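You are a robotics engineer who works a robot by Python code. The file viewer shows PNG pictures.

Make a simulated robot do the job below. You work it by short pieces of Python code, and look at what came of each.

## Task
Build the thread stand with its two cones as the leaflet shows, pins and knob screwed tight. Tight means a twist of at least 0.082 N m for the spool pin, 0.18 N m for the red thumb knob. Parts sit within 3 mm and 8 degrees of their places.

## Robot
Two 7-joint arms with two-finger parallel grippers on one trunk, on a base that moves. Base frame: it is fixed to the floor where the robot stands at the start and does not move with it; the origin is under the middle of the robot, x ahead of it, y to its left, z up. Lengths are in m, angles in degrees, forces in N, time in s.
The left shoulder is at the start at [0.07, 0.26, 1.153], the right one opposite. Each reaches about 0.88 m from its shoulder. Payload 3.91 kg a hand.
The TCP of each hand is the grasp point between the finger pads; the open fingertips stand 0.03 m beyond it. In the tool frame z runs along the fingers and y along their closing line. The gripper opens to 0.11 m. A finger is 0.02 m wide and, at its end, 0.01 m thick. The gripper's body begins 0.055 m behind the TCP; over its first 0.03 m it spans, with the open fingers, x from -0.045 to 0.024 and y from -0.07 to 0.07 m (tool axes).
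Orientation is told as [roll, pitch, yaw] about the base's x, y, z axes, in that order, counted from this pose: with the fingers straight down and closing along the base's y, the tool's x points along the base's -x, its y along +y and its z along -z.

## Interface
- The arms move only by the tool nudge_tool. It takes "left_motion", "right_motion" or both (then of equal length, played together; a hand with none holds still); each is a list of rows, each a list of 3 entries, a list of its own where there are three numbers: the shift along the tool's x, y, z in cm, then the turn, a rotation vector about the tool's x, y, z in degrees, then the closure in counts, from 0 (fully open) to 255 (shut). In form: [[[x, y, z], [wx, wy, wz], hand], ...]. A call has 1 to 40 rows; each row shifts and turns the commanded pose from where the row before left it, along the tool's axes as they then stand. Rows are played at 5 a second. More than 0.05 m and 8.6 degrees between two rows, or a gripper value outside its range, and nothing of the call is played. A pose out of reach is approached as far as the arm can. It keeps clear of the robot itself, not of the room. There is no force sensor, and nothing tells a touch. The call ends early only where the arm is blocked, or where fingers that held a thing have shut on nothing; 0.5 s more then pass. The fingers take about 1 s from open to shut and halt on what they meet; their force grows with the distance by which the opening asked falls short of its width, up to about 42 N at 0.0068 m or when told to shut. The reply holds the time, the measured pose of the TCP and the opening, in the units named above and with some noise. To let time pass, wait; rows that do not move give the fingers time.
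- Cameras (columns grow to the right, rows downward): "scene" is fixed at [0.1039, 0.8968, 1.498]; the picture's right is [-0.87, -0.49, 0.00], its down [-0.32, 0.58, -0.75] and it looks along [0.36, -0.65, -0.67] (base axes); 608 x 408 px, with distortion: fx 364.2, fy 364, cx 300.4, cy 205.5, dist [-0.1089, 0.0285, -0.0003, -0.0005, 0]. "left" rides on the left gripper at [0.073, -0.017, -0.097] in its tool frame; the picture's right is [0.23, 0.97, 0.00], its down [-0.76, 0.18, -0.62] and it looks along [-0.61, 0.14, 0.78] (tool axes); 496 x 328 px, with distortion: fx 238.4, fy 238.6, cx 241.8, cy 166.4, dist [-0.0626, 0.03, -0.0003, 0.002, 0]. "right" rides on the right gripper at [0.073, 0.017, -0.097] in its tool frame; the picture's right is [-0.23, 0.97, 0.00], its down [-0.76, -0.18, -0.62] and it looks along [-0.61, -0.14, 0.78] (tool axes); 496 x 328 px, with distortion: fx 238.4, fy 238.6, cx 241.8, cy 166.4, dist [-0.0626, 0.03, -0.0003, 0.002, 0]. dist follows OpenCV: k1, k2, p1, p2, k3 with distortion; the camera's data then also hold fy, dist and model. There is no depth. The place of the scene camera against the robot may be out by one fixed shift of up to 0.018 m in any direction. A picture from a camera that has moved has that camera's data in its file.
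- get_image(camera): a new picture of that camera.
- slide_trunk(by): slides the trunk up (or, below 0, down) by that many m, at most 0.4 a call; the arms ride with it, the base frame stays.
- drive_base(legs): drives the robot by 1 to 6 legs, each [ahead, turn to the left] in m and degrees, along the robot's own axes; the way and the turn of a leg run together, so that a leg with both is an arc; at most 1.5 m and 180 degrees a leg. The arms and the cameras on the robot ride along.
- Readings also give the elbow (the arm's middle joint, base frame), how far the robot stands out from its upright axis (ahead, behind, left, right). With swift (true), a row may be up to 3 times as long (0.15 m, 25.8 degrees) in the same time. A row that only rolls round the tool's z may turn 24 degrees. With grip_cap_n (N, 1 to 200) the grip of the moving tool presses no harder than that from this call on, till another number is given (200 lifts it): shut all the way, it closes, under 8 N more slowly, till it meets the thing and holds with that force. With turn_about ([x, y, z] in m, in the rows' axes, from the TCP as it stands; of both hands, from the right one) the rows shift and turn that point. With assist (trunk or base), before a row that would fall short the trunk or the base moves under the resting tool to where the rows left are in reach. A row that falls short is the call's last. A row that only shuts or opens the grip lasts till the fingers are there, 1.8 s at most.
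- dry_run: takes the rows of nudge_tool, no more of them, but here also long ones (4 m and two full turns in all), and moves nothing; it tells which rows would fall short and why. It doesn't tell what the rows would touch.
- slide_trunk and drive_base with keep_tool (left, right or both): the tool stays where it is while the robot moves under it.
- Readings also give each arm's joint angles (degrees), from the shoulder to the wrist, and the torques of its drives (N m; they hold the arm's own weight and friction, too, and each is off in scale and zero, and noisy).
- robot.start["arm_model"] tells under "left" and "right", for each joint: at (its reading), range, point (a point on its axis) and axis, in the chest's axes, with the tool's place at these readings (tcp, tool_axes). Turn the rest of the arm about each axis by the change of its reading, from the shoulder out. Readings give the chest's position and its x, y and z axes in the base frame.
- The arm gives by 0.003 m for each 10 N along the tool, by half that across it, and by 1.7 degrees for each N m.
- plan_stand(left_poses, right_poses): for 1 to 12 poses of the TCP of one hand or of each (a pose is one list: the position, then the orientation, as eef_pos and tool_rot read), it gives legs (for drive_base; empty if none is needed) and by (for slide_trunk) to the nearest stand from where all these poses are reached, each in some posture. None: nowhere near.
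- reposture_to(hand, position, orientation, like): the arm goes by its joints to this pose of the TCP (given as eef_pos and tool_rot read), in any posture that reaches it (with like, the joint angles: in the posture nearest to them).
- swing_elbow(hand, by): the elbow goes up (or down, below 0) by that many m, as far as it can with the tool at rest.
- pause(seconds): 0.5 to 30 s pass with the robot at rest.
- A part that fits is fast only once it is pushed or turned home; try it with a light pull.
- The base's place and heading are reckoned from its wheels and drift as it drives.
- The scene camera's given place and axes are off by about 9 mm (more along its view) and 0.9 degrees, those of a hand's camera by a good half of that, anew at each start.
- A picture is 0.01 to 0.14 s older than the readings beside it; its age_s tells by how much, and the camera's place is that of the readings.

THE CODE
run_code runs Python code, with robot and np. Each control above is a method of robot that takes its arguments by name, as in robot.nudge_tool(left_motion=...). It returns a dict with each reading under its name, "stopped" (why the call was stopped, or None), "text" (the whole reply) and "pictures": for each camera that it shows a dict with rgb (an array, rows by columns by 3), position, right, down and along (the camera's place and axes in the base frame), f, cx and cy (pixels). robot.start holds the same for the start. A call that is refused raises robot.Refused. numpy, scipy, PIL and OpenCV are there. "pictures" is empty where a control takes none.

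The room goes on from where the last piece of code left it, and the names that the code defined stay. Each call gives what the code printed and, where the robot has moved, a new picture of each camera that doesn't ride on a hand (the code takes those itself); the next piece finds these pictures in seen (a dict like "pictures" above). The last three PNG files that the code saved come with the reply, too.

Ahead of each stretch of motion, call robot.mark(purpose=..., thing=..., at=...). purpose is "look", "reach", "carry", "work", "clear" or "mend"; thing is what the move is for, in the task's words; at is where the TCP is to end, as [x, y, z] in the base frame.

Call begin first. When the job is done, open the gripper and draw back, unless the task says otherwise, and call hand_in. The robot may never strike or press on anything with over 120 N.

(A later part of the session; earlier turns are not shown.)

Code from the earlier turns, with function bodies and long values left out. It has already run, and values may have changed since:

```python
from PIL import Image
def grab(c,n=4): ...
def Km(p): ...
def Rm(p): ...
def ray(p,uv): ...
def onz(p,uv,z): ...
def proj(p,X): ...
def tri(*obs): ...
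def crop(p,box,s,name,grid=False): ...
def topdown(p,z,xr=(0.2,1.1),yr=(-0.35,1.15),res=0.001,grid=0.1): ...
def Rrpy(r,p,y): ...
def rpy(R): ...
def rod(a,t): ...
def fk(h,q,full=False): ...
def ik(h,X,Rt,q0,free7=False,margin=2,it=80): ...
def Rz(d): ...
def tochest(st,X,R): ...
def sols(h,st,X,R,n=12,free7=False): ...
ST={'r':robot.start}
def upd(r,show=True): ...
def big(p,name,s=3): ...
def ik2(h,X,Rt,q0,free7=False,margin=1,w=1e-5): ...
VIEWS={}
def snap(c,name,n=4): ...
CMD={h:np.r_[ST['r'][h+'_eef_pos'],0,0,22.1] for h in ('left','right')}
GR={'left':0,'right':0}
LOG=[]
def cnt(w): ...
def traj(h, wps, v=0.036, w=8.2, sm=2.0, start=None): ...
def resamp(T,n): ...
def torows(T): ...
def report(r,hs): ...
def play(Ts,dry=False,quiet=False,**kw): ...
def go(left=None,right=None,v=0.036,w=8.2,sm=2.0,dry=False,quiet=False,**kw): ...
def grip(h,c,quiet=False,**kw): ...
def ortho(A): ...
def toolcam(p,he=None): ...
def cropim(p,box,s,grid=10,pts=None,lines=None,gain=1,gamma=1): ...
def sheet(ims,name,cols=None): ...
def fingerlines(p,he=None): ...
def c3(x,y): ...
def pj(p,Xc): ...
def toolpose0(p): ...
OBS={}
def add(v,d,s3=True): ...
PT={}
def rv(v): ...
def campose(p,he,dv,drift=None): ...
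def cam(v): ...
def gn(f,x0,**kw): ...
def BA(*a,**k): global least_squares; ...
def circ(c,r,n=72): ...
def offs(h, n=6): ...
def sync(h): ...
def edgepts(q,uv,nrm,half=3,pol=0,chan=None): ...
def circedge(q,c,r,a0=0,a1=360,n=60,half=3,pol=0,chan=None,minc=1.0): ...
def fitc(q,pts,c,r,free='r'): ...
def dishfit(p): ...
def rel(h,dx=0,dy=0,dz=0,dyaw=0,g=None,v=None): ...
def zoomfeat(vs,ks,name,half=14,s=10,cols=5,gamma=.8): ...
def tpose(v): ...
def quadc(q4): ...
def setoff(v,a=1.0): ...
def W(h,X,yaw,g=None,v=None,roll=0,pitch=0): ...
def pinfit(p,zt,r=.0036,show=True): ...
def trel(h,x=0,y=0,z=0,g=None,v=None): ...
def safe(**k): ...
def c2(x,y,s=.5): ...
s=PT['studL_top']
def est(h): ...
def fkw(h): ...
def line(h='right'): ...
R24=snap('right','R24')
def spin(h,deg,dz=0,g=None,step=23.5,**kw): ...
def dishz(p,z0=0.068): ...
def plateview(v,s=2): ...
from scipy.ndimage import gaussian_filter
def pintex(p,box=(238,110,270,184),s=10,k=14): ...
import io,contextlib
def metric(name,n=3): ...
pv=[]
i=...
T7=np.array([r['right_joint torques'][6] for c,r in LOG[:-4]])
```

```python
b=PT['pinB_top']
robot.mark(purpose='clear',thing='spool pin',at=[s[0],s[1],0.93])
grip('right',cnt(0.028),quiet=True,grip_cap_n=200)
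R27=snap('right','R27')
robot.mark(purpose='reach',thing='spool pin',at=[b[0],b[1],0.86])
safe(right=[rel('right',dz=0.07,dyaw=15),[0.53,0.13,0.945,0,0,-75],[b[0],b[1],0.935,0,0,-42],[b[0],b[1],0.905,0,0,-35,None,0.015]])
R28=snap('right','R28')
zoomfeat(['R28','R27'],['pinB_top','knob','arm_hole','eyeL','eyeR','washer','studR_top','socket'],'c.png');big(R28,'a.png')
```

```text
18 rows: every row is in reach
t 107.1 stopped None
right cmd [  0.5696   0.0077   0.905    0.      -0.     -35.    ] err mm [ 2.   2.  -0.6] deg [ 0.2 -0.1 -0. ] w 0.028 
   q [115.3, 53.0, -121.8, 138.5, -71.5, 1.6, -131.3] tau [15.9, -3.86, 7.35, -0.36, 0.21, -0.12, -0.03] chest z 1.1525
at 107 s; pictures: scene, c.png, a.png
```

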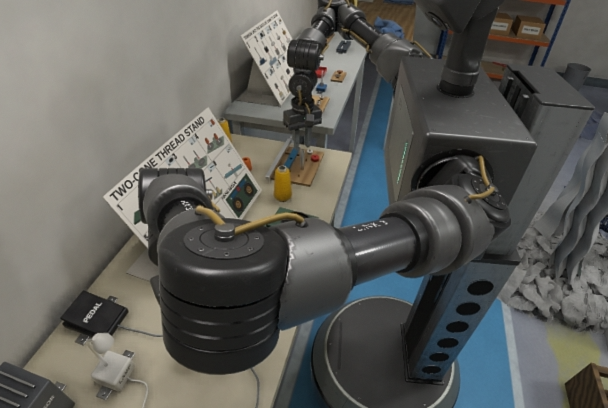

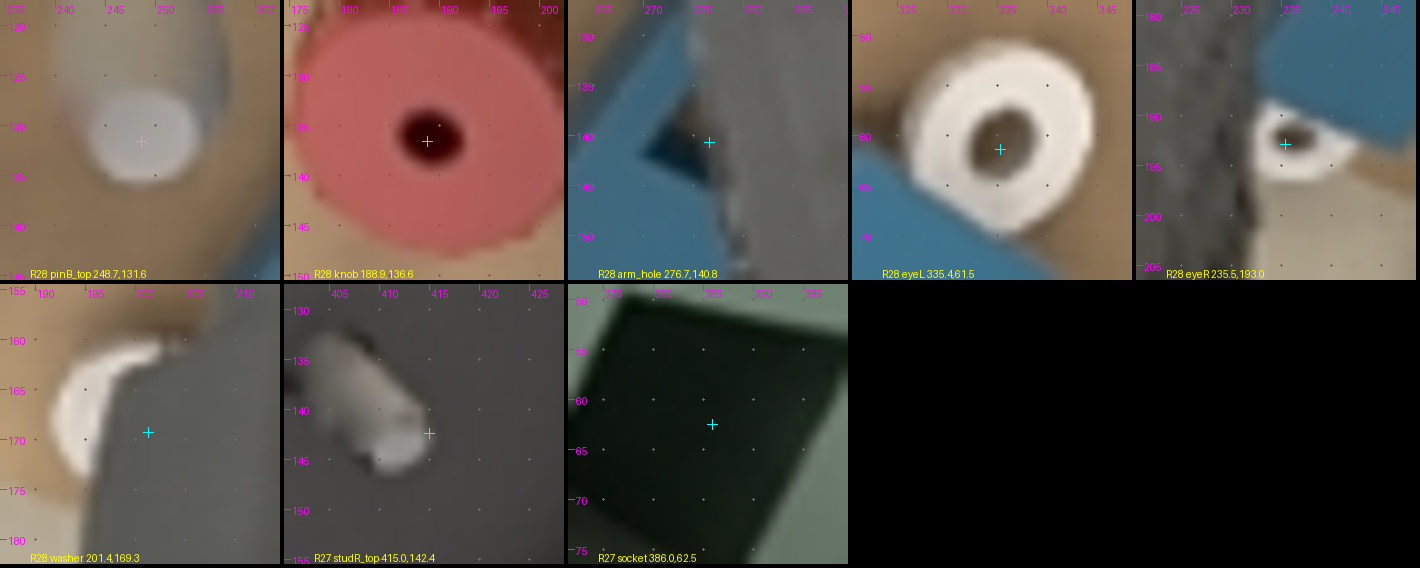

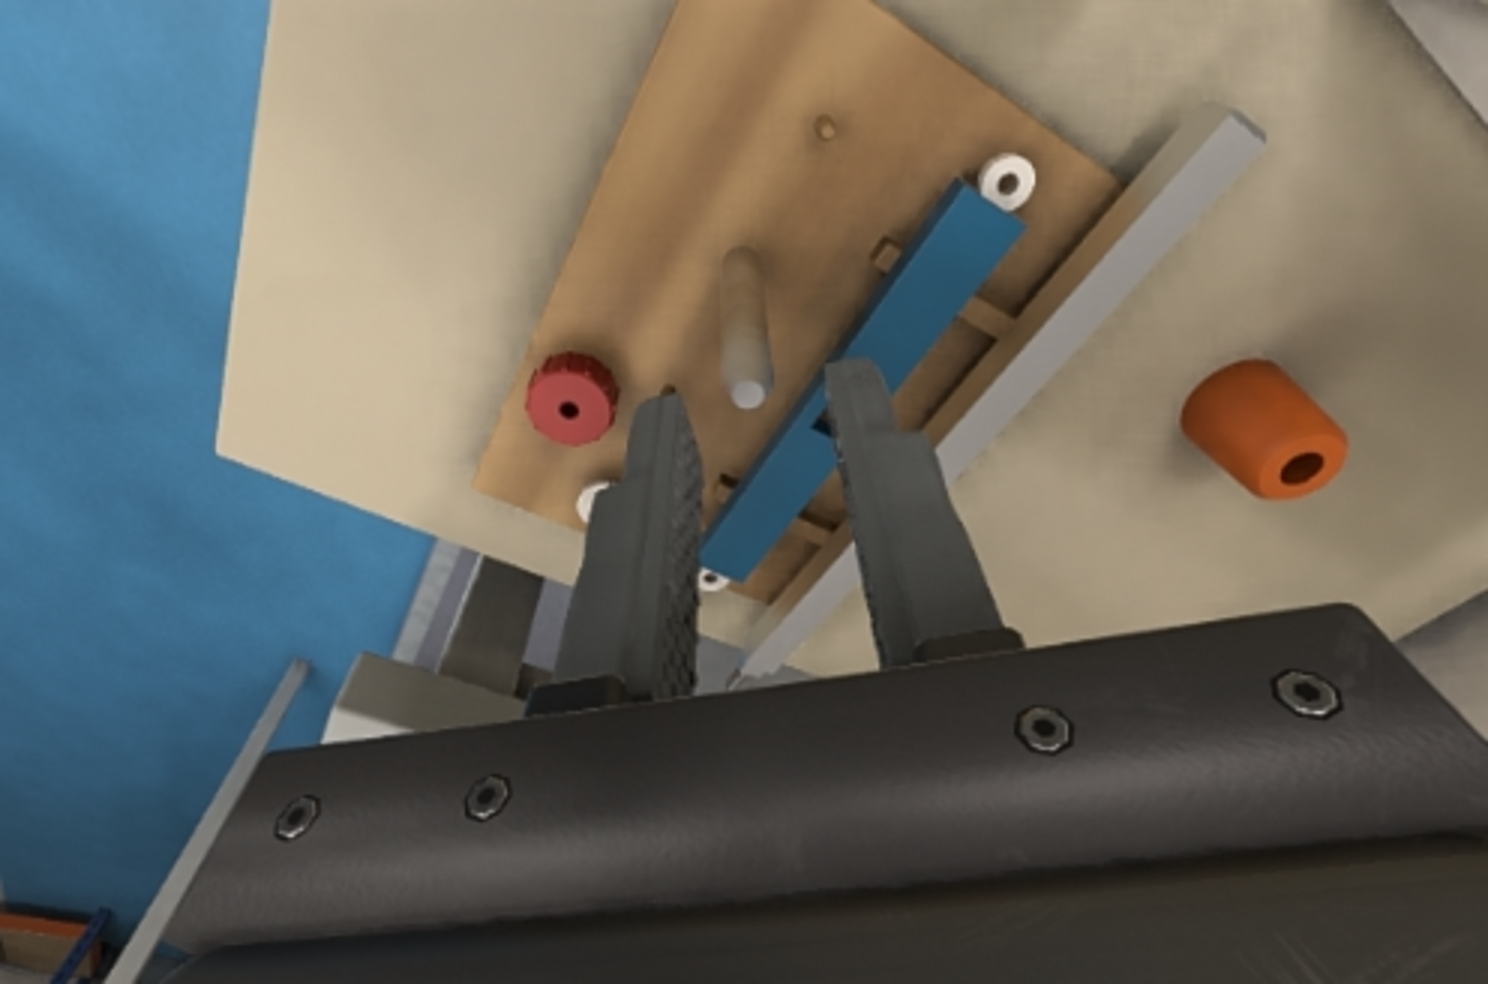

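```python
add('R28',dict(pinB_top=(248.8,131.2,.25),knob=(189.2,136.3,.25),eyeL=(335.7,60.9,.4),eyeR=(236.2,192.3,.5)),False)
add('R28',dict(holderR_top=(1302,467),table_corner=(216,452),board_nr=(471,488)))
BA(show=['pinB_top','holderR_top']);setoff('R28');b=PT['pinB_top']
go(right=[W('right',[b[0],b[1],0.895],-35,None,0.008),W('right',[b[0],b[1],0.860],-35,cnt(0.02),0.015)],quiet=True);line()
R29=snap('right','R29',3);c,im0=pinfit(R29,0.860-b[2])
if np.linalg.norm(c[:2])>0.0006: go(right=[trel('right',0.7*c[0],0.7*(c[1]+0.0003))],sm=0.5,quiet=True)
grip('right',255,quiet=True)
robot.mark(purpose='carry',thing='spool pin',at=[0.452,0.256,0.873])
s=PT['studR_top']+[-0.002,0,0]
safe(right=[rel('right',dz=0.03,v=0.012),[0.54,0.075,0.905,0,0,-15],[0.485,0.15,0.907,0,0,10],W('right',[s[0]+0.012,s[1]-0.02,0.903],32),W('right',[s[0]+0.008,s[1]-0.011,0.889],36,None,0.012)])
R30=snap('right','R30',6);c,im=pinfit(R30,0.860-b[2])
q=cam('R30');u=proj(q,s);print(u)
sheet([im0,im,cropim(q,(232,85,282,135),12,grid=5,gamma=.7,pts=[u])],'a.png');big(R30,'b.png',3)
```

```text
rms 0.47940765821685466 HE L [ 3.3  5.1 -4.5 -4.2 -2.2  0. ] R [ 5.6 -6.4  0.2  0.1  2.9 -5.6] sd [0.2 0.2 0.5 1.1 1.6 1.4 0.2 0.2 0.5 0.9 1.4 1. ] geo [ 0.0095  0.0301  0.0231 -0.0629  0.0248  0.0452] drift [ 0.0013 -0.0004 -0.0006]
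pinB_top [0.5696 0.0076 0.8651] [0.3 0.4 0.8]
holderR_top [0.7387 0.0895 0.8189] [0.9 0.4 0.9]
OFF [ 2.07  1.25 -0.62] rot err [ 0.16 -0.05 -0.06]
t 108.6 cmd z 0.8606 yaw -35.0 est [0.5692 0.0079 0.8603] dev mm [-0.4  0.3  0.3] fk dev [ 0.2  0.7 -0.9] rot [-0.2, 0.0, -34.9] w 0.021 q7 -133.4 tau [17.33, -3.11, 7.55, 0.28, 0.26, -0.13, 0.02]
pin top in tool mm [-0.6  -0.26  3.54] 0.05
15 rows: every row is in reach
t 112.9 stopped None
right cmd [ 0.4576  0.2444  0.8896  0.     -0.     36.    ] err mm [ 0.6  1.3 -0.4] deg [-0.  -0.1  0.2] w 0.0112 
   q [106.2, 6.1, -109.0, 130.6, -66.6, 1.5, -162.1] tau [20.3, 1.77, 7.71, -0.94, 0.22, -0.13, 0.01] chest z 1.152
pin top in tool mm [ 0.31 -0.31  3.52] 0.04
[266.0509 102.3687]
at 113 s; pictures: scene, a.png, b.png
```

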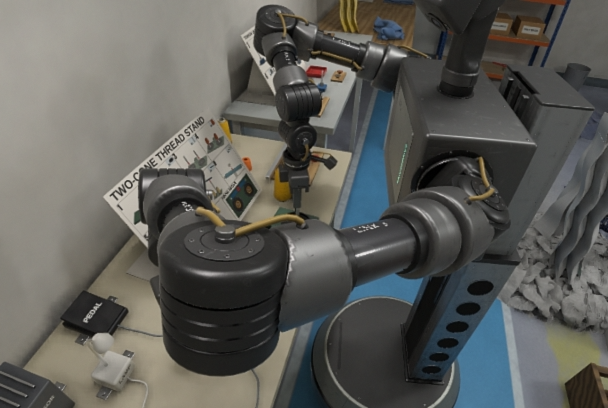

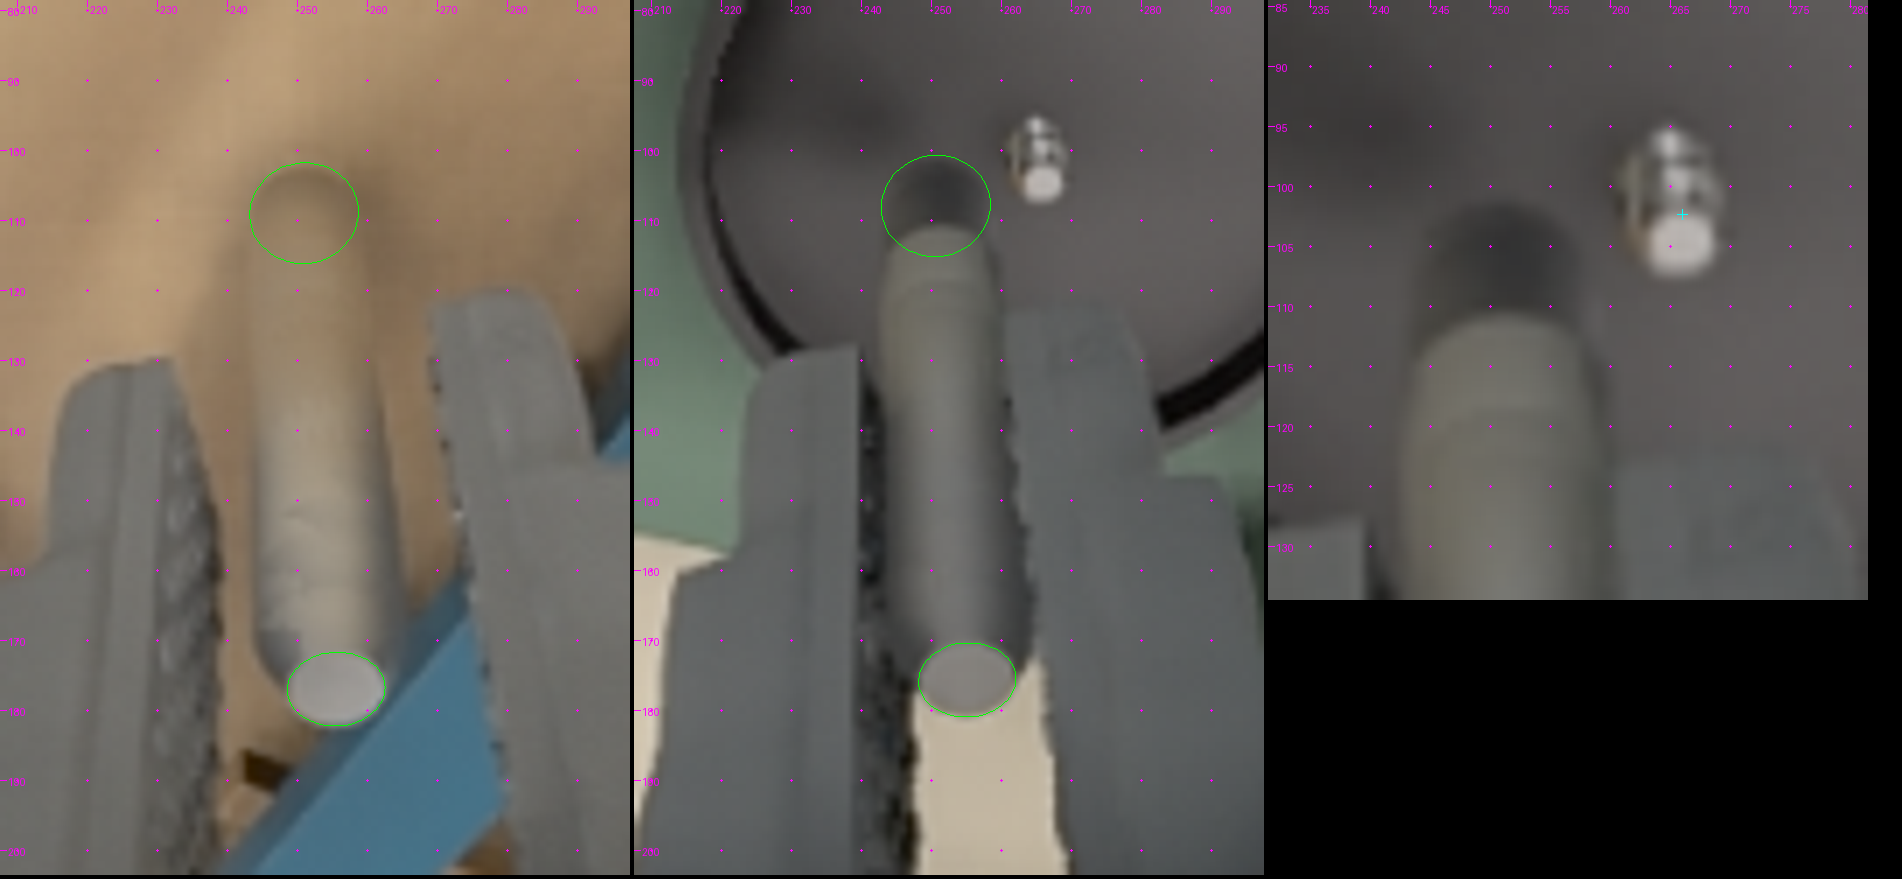

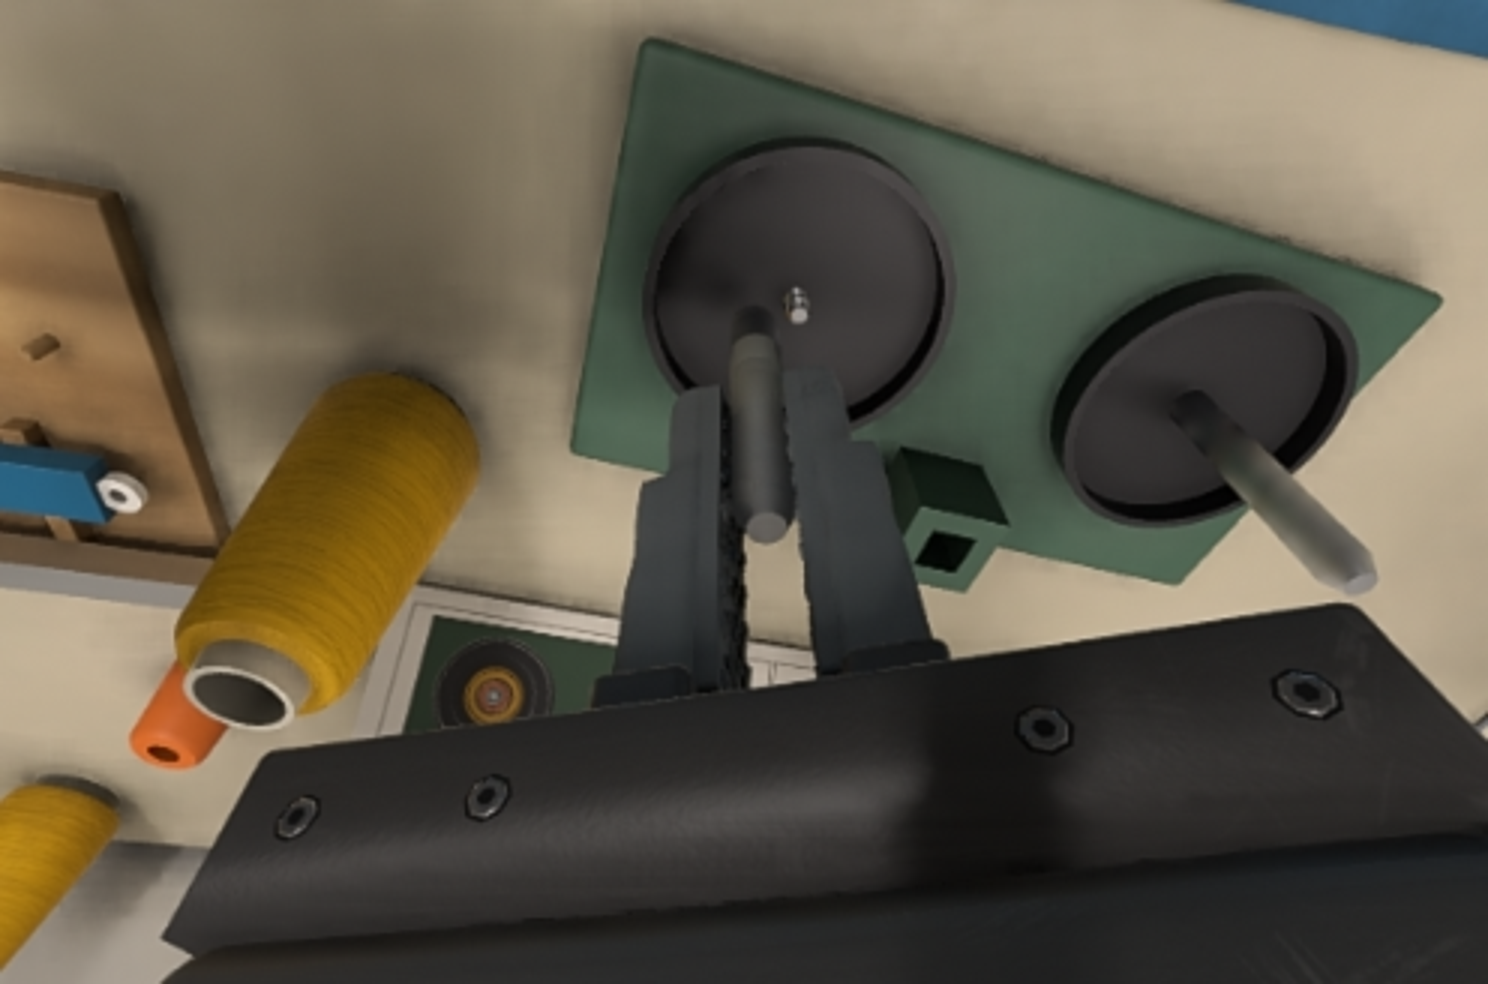

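```python
add('R30',dict(eyeL=(121,496,.8),holderR_top=(163,752),lf_cone=(492,696),leaf_BR=(408,586,.8),cone_top=(239,697,.8)))
BA(show=['cone_top']);setoff('R30')
s=onz(cam('R30'),(265.9,104.8),PT['studR_top'][2]);print(s,onz(cam('R30'),c3(1361,583),0.8735))
go(right=[W('right',[s[0],s[1],0.886],40,None,0.006),W('right',[s[0],s[1],0.883],40,None,0.002)],quiet=True);line();R31=snap('right','R31')
print(dishz(R31,.08))
sheet([cropim(p,(226,85,276,135),14,grid=5,gamma=.6) for p in (R24,R31)],'a.png')
```

```text
rms 0.5159741194774649 HE L [ 3.3  5.1 -4.6 -4.3 -2.2 -0.1] R [ 5.6 -6.3  0.2  0.4  3.1 -5.3] sd [0.2 0.2 0.5 1.1 1.6 1.4 0.2 0.2 0.5 0.9 1.3 1. ] geo [ 0.0095  0.0301  0.023  -0.0628  0.0248  0.0453] drift [ 0.0013 -0.0002 -0.0008]
cone_top [0.5551 0.1587 0.8898] [0.5 0.4 0.8]
  res L0 holderR_top [1.2 0.6]
  res R30 leaf_BR [-3.3 -1.3]
OFF [-0.01  1.28 -0.12] rot err [-0.06 -0.05  0.21]
[0.4535 0.257  0.8064] [0.4346 0.3854 0.8735]
t 114.4 cmd z 0.8831 yaw 40.0 est [0.4548 0.2569 0.8828] dev mm [ 1.3 -0.1 -0.2] fk dev [-0.5  0.   0.1] rot [-0.2, 0.0, 40.2] w 0.0112 q7 -166.0 tau [20.58, 1.48, 8.2, -0.61, 0.24, -0.11, 0.01]
(array([-1.93,  0.66, 80.94]), np.float64(0.09))
at 114 s; pictures: scene, a.png
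```

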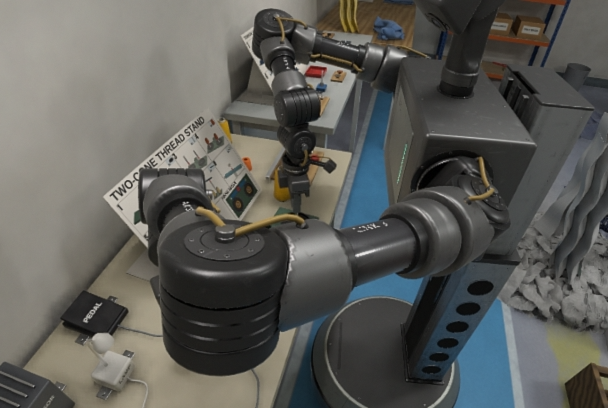

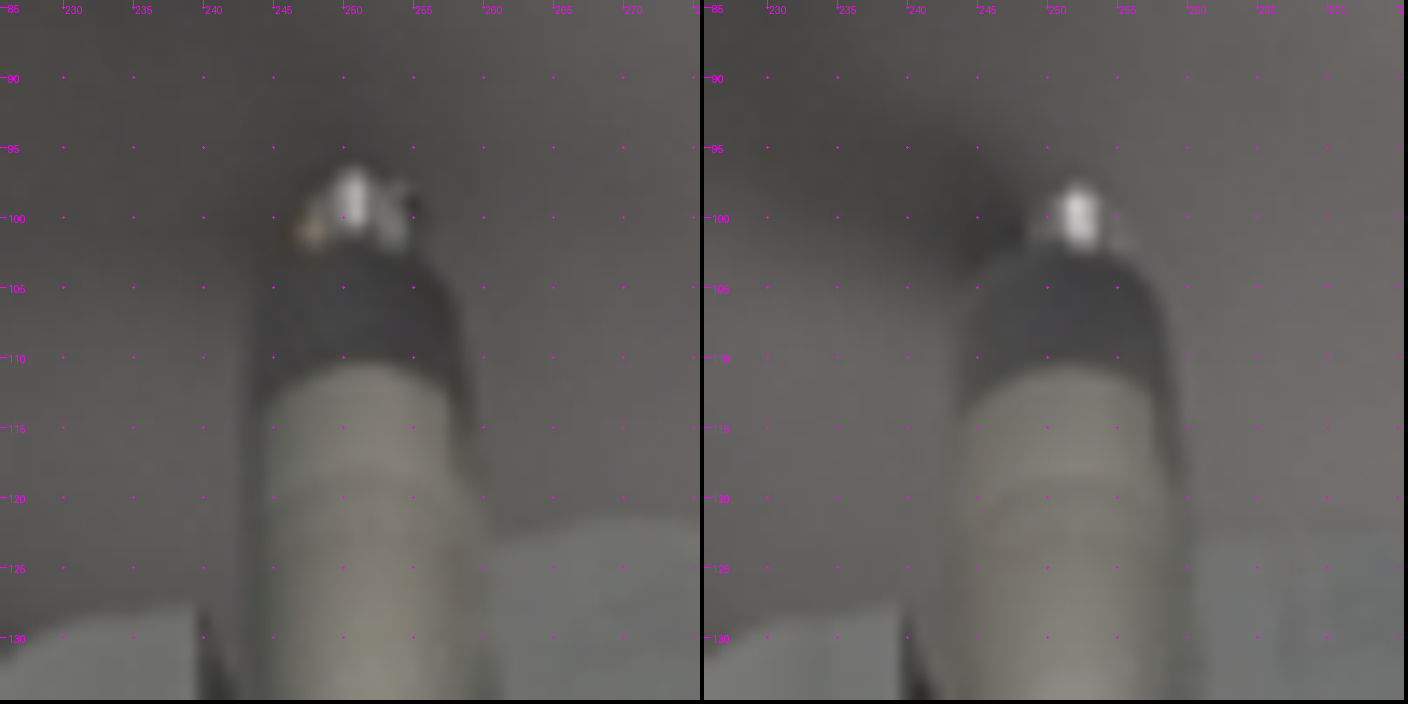

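```python
del OBS[('R30','leaf_BR')]
w1=trel('right',-0.0006,0.0005,0.001,v=0.001)
w2=list(w1);w2[2]=0.871;w2[7]=0.002
go(right=[w1,w2],sm=1,quiet=True);line();metric('RC0')
if est('right')[2]<0.8745:
    robot.mark(purpose='work',thing='spool pin',at=[s[0],s[1],0.868])
    spin('right',165,grip_cap_n=14);line();metric('RC1')
    spin('right',165,dz=-0.0005);line();metric('RC2')
    sheet([plateview('RC1'),plateview('RC2')],'a.png')
```

```text
t 116.2 cmd z 0.8710 yaw 40.0 est [0.4538 0.2573 0.872 ] dev mm [ 0.2 -0.5  1.1] fk dev [-0.9  0.4  2.2] rot [-0.1, -0.1, 40.2] w 0.0112 q7 -166.5 tau [19.0, 2.23, 6.43, -0.85, -0.18, 0.04, -0.06]
   dish [-1.22 -0.68 70.68] 0.07 top [ 1.02 -0.17] m 73.95
t 118.3 cmd z 0.8710 yaw -125.0 est [0.4514 0.2562 0.8722] dev mm [-2.3 -1.5  1.3] fk dev [-1.4 -0.9  1.3] rot [0.0, -0.1, -124.6] w 0.0113 q7 -1.6 tau [20.34, 1.87, 8.25, -2.09, 0.24, -1.1, -0.01]
   dish [-0.19 -0.18 70.2 ] 0.08 top [ 0.84 -0.16] m 74.88
t 120.4 cmd z 0.8705 yaw -290.0 est [0.4537 0.2581 0.871 ] dev mm [0.1 0.4 0.6] fk dev [-1.2  0.5  1.3] rot [0.1, 0.0, 70.3] w 0.0113 q7 163.2 tau [19.66, 2.78, 7.17, -1.28, -0.2, -0.15, -0.06]
   dish [-1.18 -0.99 69.4 ] 0.08 top [ 0.48 -0.17] m 73.34
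at 120 s; pictures: scene, a.png
```

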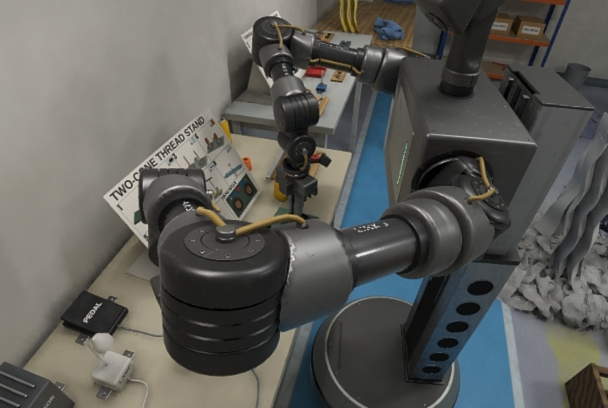

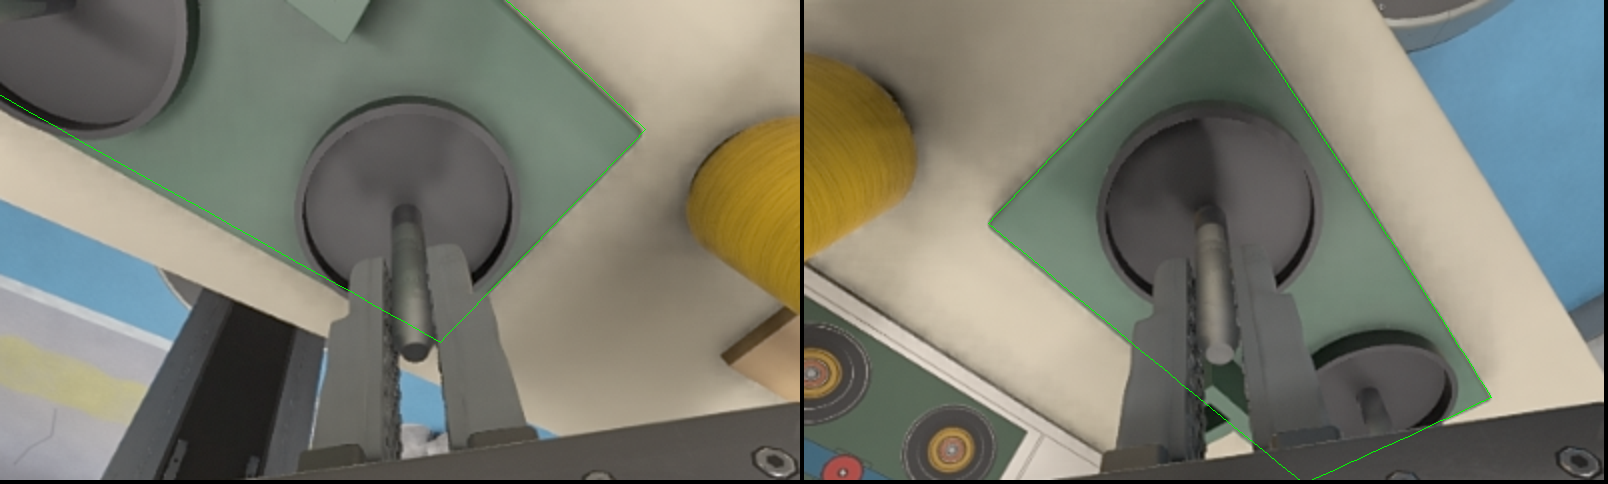

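```python
def spin2(h,deg,d=(0,0,0),g=None,**kw):
    # first row carries the small shift with an 8 degree turn, the rest is pure roll
    a=np.r_[CMD[h],GR[h] if g is None else g];b=a.copy();b[:3]+=d;b[5]-=np.sign(deg)*8;c=b.copy();c[5]=a[5]-deg
    n=int(np.ceil((abs(deg)-8)/23.5));return play({h:np.r_[[a],np.linspace(b,c,n+1)]},quiet=True,**kw)
for i in range(3):
    grip('right',cnt(0.022),quiet=True)
    spin2('right',-330,(-0.001,-0.0008,0) if i==0 else (0,0,0))
    grip('right',255,quiet=True);line();metric('RD%da'%i)
    spin2('right',330,(0,0,-0.0009));line();metric('RD%db'%i)
    if ST['r']['right_joint torques'][6]>0.12:break
plateview('RD%db'%i).save('a.png')
zoomfeat(['RA1','RA3','RA10','RA14','RA16','RB1','RB3','R27','RA8','RA13'],['studR_top'],'b.png',half=12,s=12)
```

```text
t 125.8 cmd z 0.8705 yaw 40.0 est [0.4526 0.257  0.8709] dev mm [-0.   0.1  0.5] fk dev [-0.9  0.6  0.1] rot [0.0, 0.0, 40.6] w 0.0116 q7 -166.5 tau [21.95, 2.28, 7.52, -0.46, -0.38, -0.05, 0.04]
   dish [-2.17 -0.69 68.07] 0.08 top [-1.39 -0.32] m 73.06
t 129.3 cmd z 0.8696 yaw -290.0 est [0.4537 0.2573 0.8691] dev mm [ 1.1  0.3 -0.4] fk dev [-0.7  0.6 -0.9] rot [0.0, 0.0, 69.9] w 0.0115 q7 163.9 tau [20.15, 1.98, 7.34, -0.62, -0.47, 0.0, 0.0]
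   dish [-2.02 -0.87 67.24] 0.09 top [-1.48 -0.38] m 72.50
t 134.6 cmd z 0.8696 yaw 40.0 est [0.4524 0.2575 0.8694] dev mm [-0.2  0.5 -0.1] fk dev [-0.8  0.6 -0.4] rot [0.0, -0.1, 40.1] w 0.0114 q7 -166.1 tau [20.82, 1.21, 7.67, -0.85, 0.22, -0.15, 0.05]
   dish [-2.43 -0.69 67.35] 0.09 top [-1.59 -0.31] m 72.26
t 138.2 cmd z 0.8687 yaw -290.0 est [0.4523 0.2578 0.868 ] dev mm [-0.4  0.8 -0.6] fk dev [-1.2  0.8 -0.7] rot [-0.1, 0.0, 70.2] w 0.0114 q7 163.6 tau [19.97, 2.84, 6.63, -0.19, -0.71, 0.19, 0.03]
   dish [-2.2  -0.85 66.31] 0.12 top [-1.62 -0.35] m 71.53
t 143.6 cmd z 0.8687 yaw 40.0 est [0.4531 0.2572 0.8687] dev mm [0.5 0.3 0.1] fk dev [-0.4  0.4 -1.2] rot [0.1, 0.1, 40.2] w 0.0112 q7 -166.5 tau [20.25, 2.05, 6.6, -0.83, -0.38, 0.16, 0.01]
   dish [-2.29 -0.82 66.45] 0.08 top [-1.08 -0.24] m 70.92
t 147.2 cmd z 0.8678 yaw -290.0 est [0.4535 0.2576 0.8675] dev mm [ 0.8  0.7 -0.2] fk dev [-1.1  0.9  0.1] rot [0.0, -0.1, 70.2] w 0.0112 q7 163.4 tau [20.65, 2.71, 7.28, -0.37, -0.33, 0.03, 0.08]
   dish [-2.03 -0.89 65.53] 0.09 top [-1.15 -0.33] m 70.40
at 147 s; pictures: scene, a.png, b.png
```

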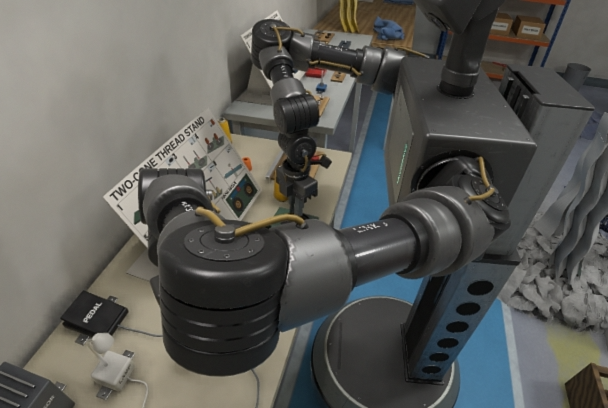

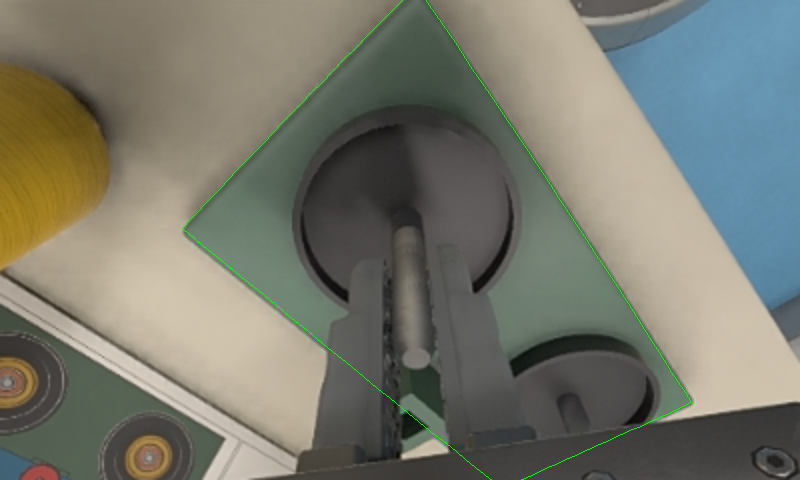

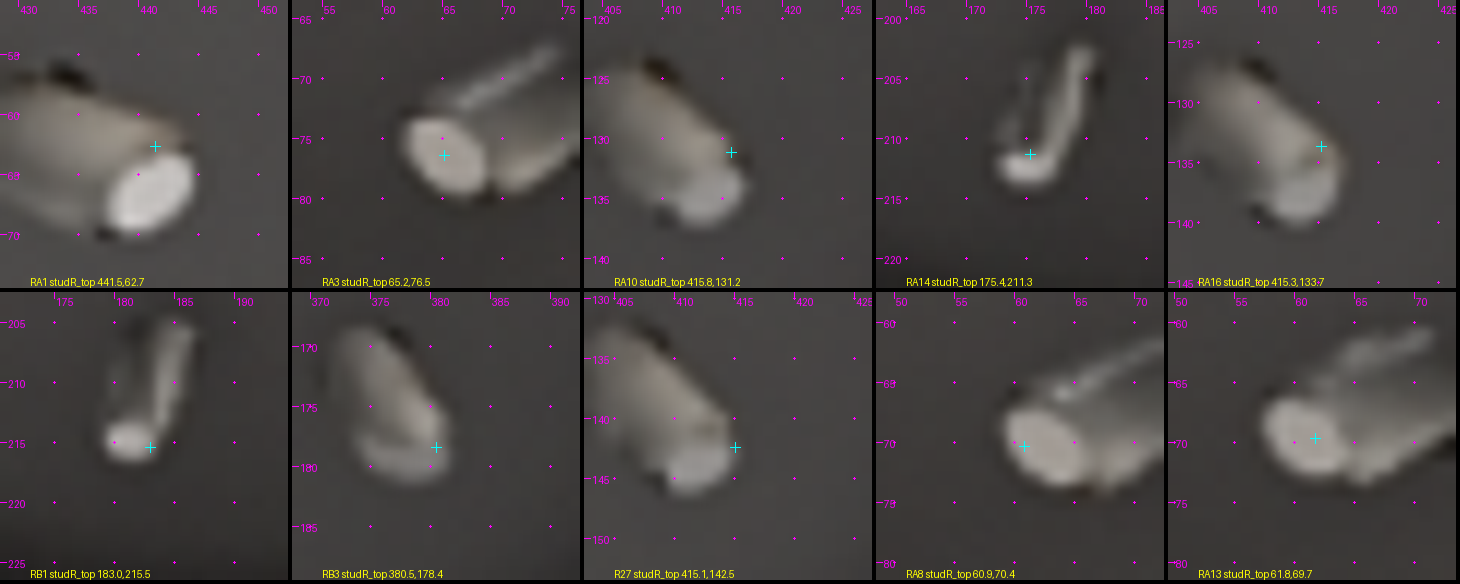

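```python
grip('right',cnt(0.022),quiet=True)
spin('right',-282)
grip('right',255,quiet=True,grip_cap_n=22)
spin2('right',145,(0,0,-0.0004));line();metric('RE0')
hi=0
for i in range(6):
    spin('right',12,step=6,grip_cap_n=36);line();metric('RE%d'%(i+1))
    hi+=ST['r']['right_joint torques'][6]>0.125
    if hi>=2:break
plateview('RE%d'%(i+1)).save('a.png')
for v,uv in dict(RA1=(441.1,66.4),RA3=(65.4,76.5),RA10=(414,134.8),RA14=(175,212.4),RA16=(413.7,137.7),RB1=(181.4,214.9),R27=(412,144),RA8=(62.5,70.4),RA13=(60.9,69.5)).items(): add(v,dict(studR_top=uv+(.35,)),False)
add('R30',dict(studR_top=(265.9,104.8,.2)),False)
BA()
```

```text
t 153.5 cmd z 0.8674 yaw -153.0 est [0.4537 0.2568 0.8665] dev mm [ 1.  -0.2 -0.8] fk dev [-0.8  0.6  0. ] rot [0.0, 0.0, -152.9] w 0.0113 q7 26.6 tau [20.63, 3.03, 7.24, -0.69, -0.3, -0.05, 0.02]
   dish [-1.81 -0.29 64.84] 0.07 top [-2.22 -0.41] m 71.23
t 154.2 cmd z 0.8674 yaw -165.0 est [0.4534 0.2574 0.8669] dev mm [ 0.7  0.5 -0.4] fk dev [-0.7  0.5  0.5] rot [-0.1, 0.0, -164.3] w 0.0111 q7 38.3 tau [20.8, 1.16, 8.5, -0.3, 0.09, 0.22, 0.12]
   dish [-2.01 -0.49 64.98] 0.07 top [-2.29 -0.4 ] m 71.21
t 155.0 cmd z 0.8674 yaw -177.0 est [0.4535 0.2571 0.8665] dev mm [ 0.9  0.1 -0.8] fk dev [0.2 0.8 0.3] rot [0.0, -0.1, -176.5] w 0.011 q7 50.1 tau [20.95, 2.43, 7.37, -0.46, -0.3, 0.19, 0.14]
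   dish [-2.14 -0.6  65.03] 0.07 top [-2.31 -0.36] m 71.14
t 155.8 cmd z 0.8674 yaw -189.0 est [0.4544 0.2569 0.8668] dev mm [ 1.7 -0.  -0.5] fk dev [-0.7  1.   0.2] rot [0.0, 0.0, 171.4] w 0.0111 q7 62.4 tau [19.97, 1.38, 7.9, -0.84, 0.09, 0.01, 0.15]
   dish [-1.97 -0.73 65.02] 0.07 top [-2.12 -0.28] m 71.09
rms 0.51392123252951 HE L [ 3.4  5.1 -4.8 -4.  -1.6 -0. ] R [ 5.7 -6.4 -0.1 -0.1  4.4 -6.3] sd [0.2 0.2 0.5 1.1 1.6 1.4 0.2 0.2 0.5 0.8 1.2 0.9] geo [ 0.0095  0.0301  0.0231 -0.0631  0.0248  0.0453] drift [ 0.0013 -0.0002 -0.0007]
knob [ 0.5561 -0.061   0.8015] [0.4 0.4 0.8]
washer [ 0.5912 -0.0892  0.7973] [0.5 0.7 1. ]
pinA_top [0.5591 0.0517 0.8654] [0.3 0.3 0.7]
pinB_top [0.5692 0.0079 0.8653] [0.3 0.4 0.7]
arm_hole [ 0.621  -0.0054  0.8054] [0.4 0.4 0.7]
eyeL [0.6025 0.0761 0.8022] [0.4 0.3 0.9]
eyeR [ 0.64   -0.0871  0.8022] [0.7 0.7 0.9]
cone_top [0.5547 0.159  0.8902] [0.5 0.4 0.8]
dishR_hole [ 0.7779 -0.0123  0.7802] [0.4 0.5 0.8]
dishL_hole [0.4286 0.5955 0.7803] [0.4 0.4 0.8]
studR_top [0.4528 0.2569 0.8074] [0.2 0.2 0.6]
studL_top [0.4346 0.3854 0.8073] [0.3 0.2 0.6]
base_farR [0.5323 0.214  0.7897] [1.1 1.1 1.4]
base_farL [0.4986 0.4493 0.7897] [1.  1.  1.4]
socket [0.4981 0.3291 0.824 ] [0.3 0.3 0.7]
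board_nr [ 0.5513 -0.1243  0.7853] [0.5 0.9 1.2]
leaf_BR [0.6281 0.1659 0.7834] [0.7 0.4 1.2]
leaf_BL [0.558  0.5791 0.7831] [0.6 0.4 0.9]
lf_cone [0.6388 0.2163 0.8167] [0.6 0.4 0.9]
lf_knob [0.6488 0.2548 0.8422] [0.7 0.5 1. ]
lf_eye [0.6567 0.2089 0.8418] [1.  0.6 1.4]
holderR_top [0.7385 0.0899 0.8187] [0.8 0.4 0.8]
table_corner [ 0.4685 -0.185   0.7766] [0.5 1.  1.2]
holderL_top [0.4405 0.6969 0.8187] [0.4 0.4 0.8]
lf_k9 [0.5942 0.526  0.8284] [0.8 0.6 1.3]
lampscrew [0.5716 0.7627 0.7815] [0.9 0.8 1.5]
pedscrew [0.6907 0.7932 0.7766] [5.2 2.4 5.9]
base_nearL [0.3793 0.4324 0.7896] [0.7 1.  1.4]
base_nearR [0.4121 0.1962 0.7897] [1.6 1.8 1.4]
sockA [0.4872 0.3139 0.821 ] [0.9 1.  1.7]
sockB [0.4818 0.3419 0.8228] [0.8 1.2 1.6]
sockC [0.5112 0.3467 0.8228] [1.1 1.3 1.6]
sockD [0.5152 0.3173 0.8233] [1.1 1.  1.7]
sockA0 [0.4871 0.3134 0.7903] [1.1 1.2 2.4]
sockB0 [0.4819 0.3421 0.7917] [1.  1.5 2.3]
  res L0 holderR_top [1.3 0.6]
at 156 s; pictures: scene, a.png
```

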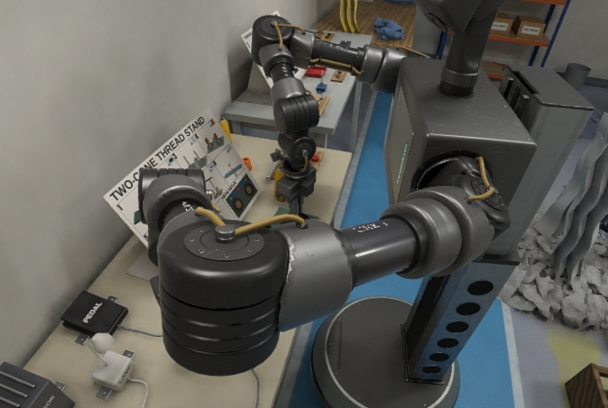

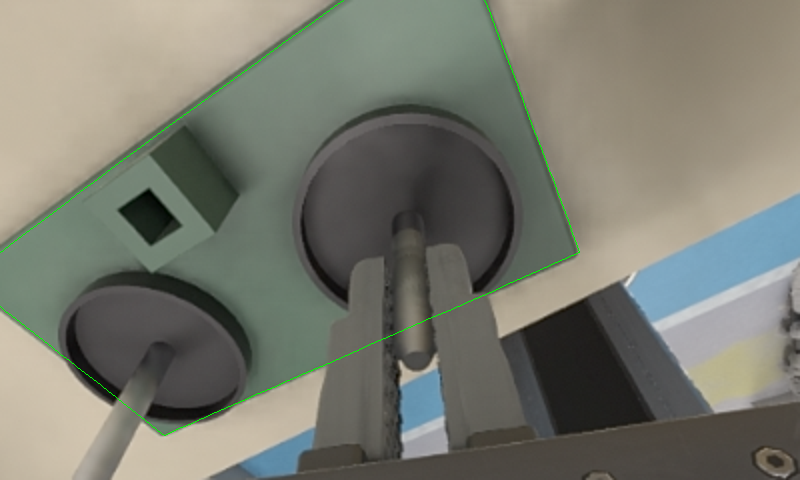

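```python
robot.mark(purpose='clear',thing='spool pin',at=[0.453,0.257,0.93])
grip('right',cnt(0.03),quiet=True,grip_cap_n=200)
setoff('L15')
hl=PT['holderL_top'];hr=PT['holderR_top']
robot.mark(purpose='reach',thing='orange cone holders',at=[hr[0],hr[1],0.82])
safe(left=[W('left',[hl[0],hl[1],0.90],-40,cnt(0.055)),W('left',[hl[0],hl[1],0.865],-40,None,0.015)],
     right=[rel('right',dz=0.075,dyaw=-5),[0.60,0.12,0.945,0,0,-225,cnt(0.045)],W('right',[hr[0],hr[1]-0.008,0.925],-260,cnt(0.055)),W('right',[hr[0],hr[1],0.865],-260,None,0.02)])
L32=snap('left','L32');R32=snap('right','R32')
sheet([cropim(p,(0,0,496,250),3,grid=0) for p in (L32,R32)],'a.png',1)
zoomfeat(['L32','R32'],['holderL_top','holderR_top'],'b.png',half=45,s=8)
```

```text
OFF [ 0.73 -0.43 -0.03] rot err [-0.22  0.32  0.03]
18 rows: every row is in reach
t 160.4 stopped None
left cmd [  0.4398   0.6974   0.865    0.       0.     -40.    ] err mm [ 1.   0.5 -1.7] deg [-0.2  0.3 -0.1] w 0.0557 
   q [106.5, 44.3, -122.8, 103.6, -67.0, 6.9, 84.9] tau [24.11, -2.61, 8.5, -0.35, -0.11, -0.1, 0.06] chest z 1.1524
right cmd [   0.7385    0.0886    0.8651    0.        0.     -260.    ] err mm [2.3 1.5 0.5] deg [0.1 0.2 0.2] w 0.0547 
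   q [105.3, 35.9, -123.3, 92.8, -65.2, 11.4, 67.7] tau [23.36, -1.9, 8.73, -2.12, 0.3, -0.17, 0.05] chest z 1.1524
at 160 s; pictures: scene, a.png, b.png
```

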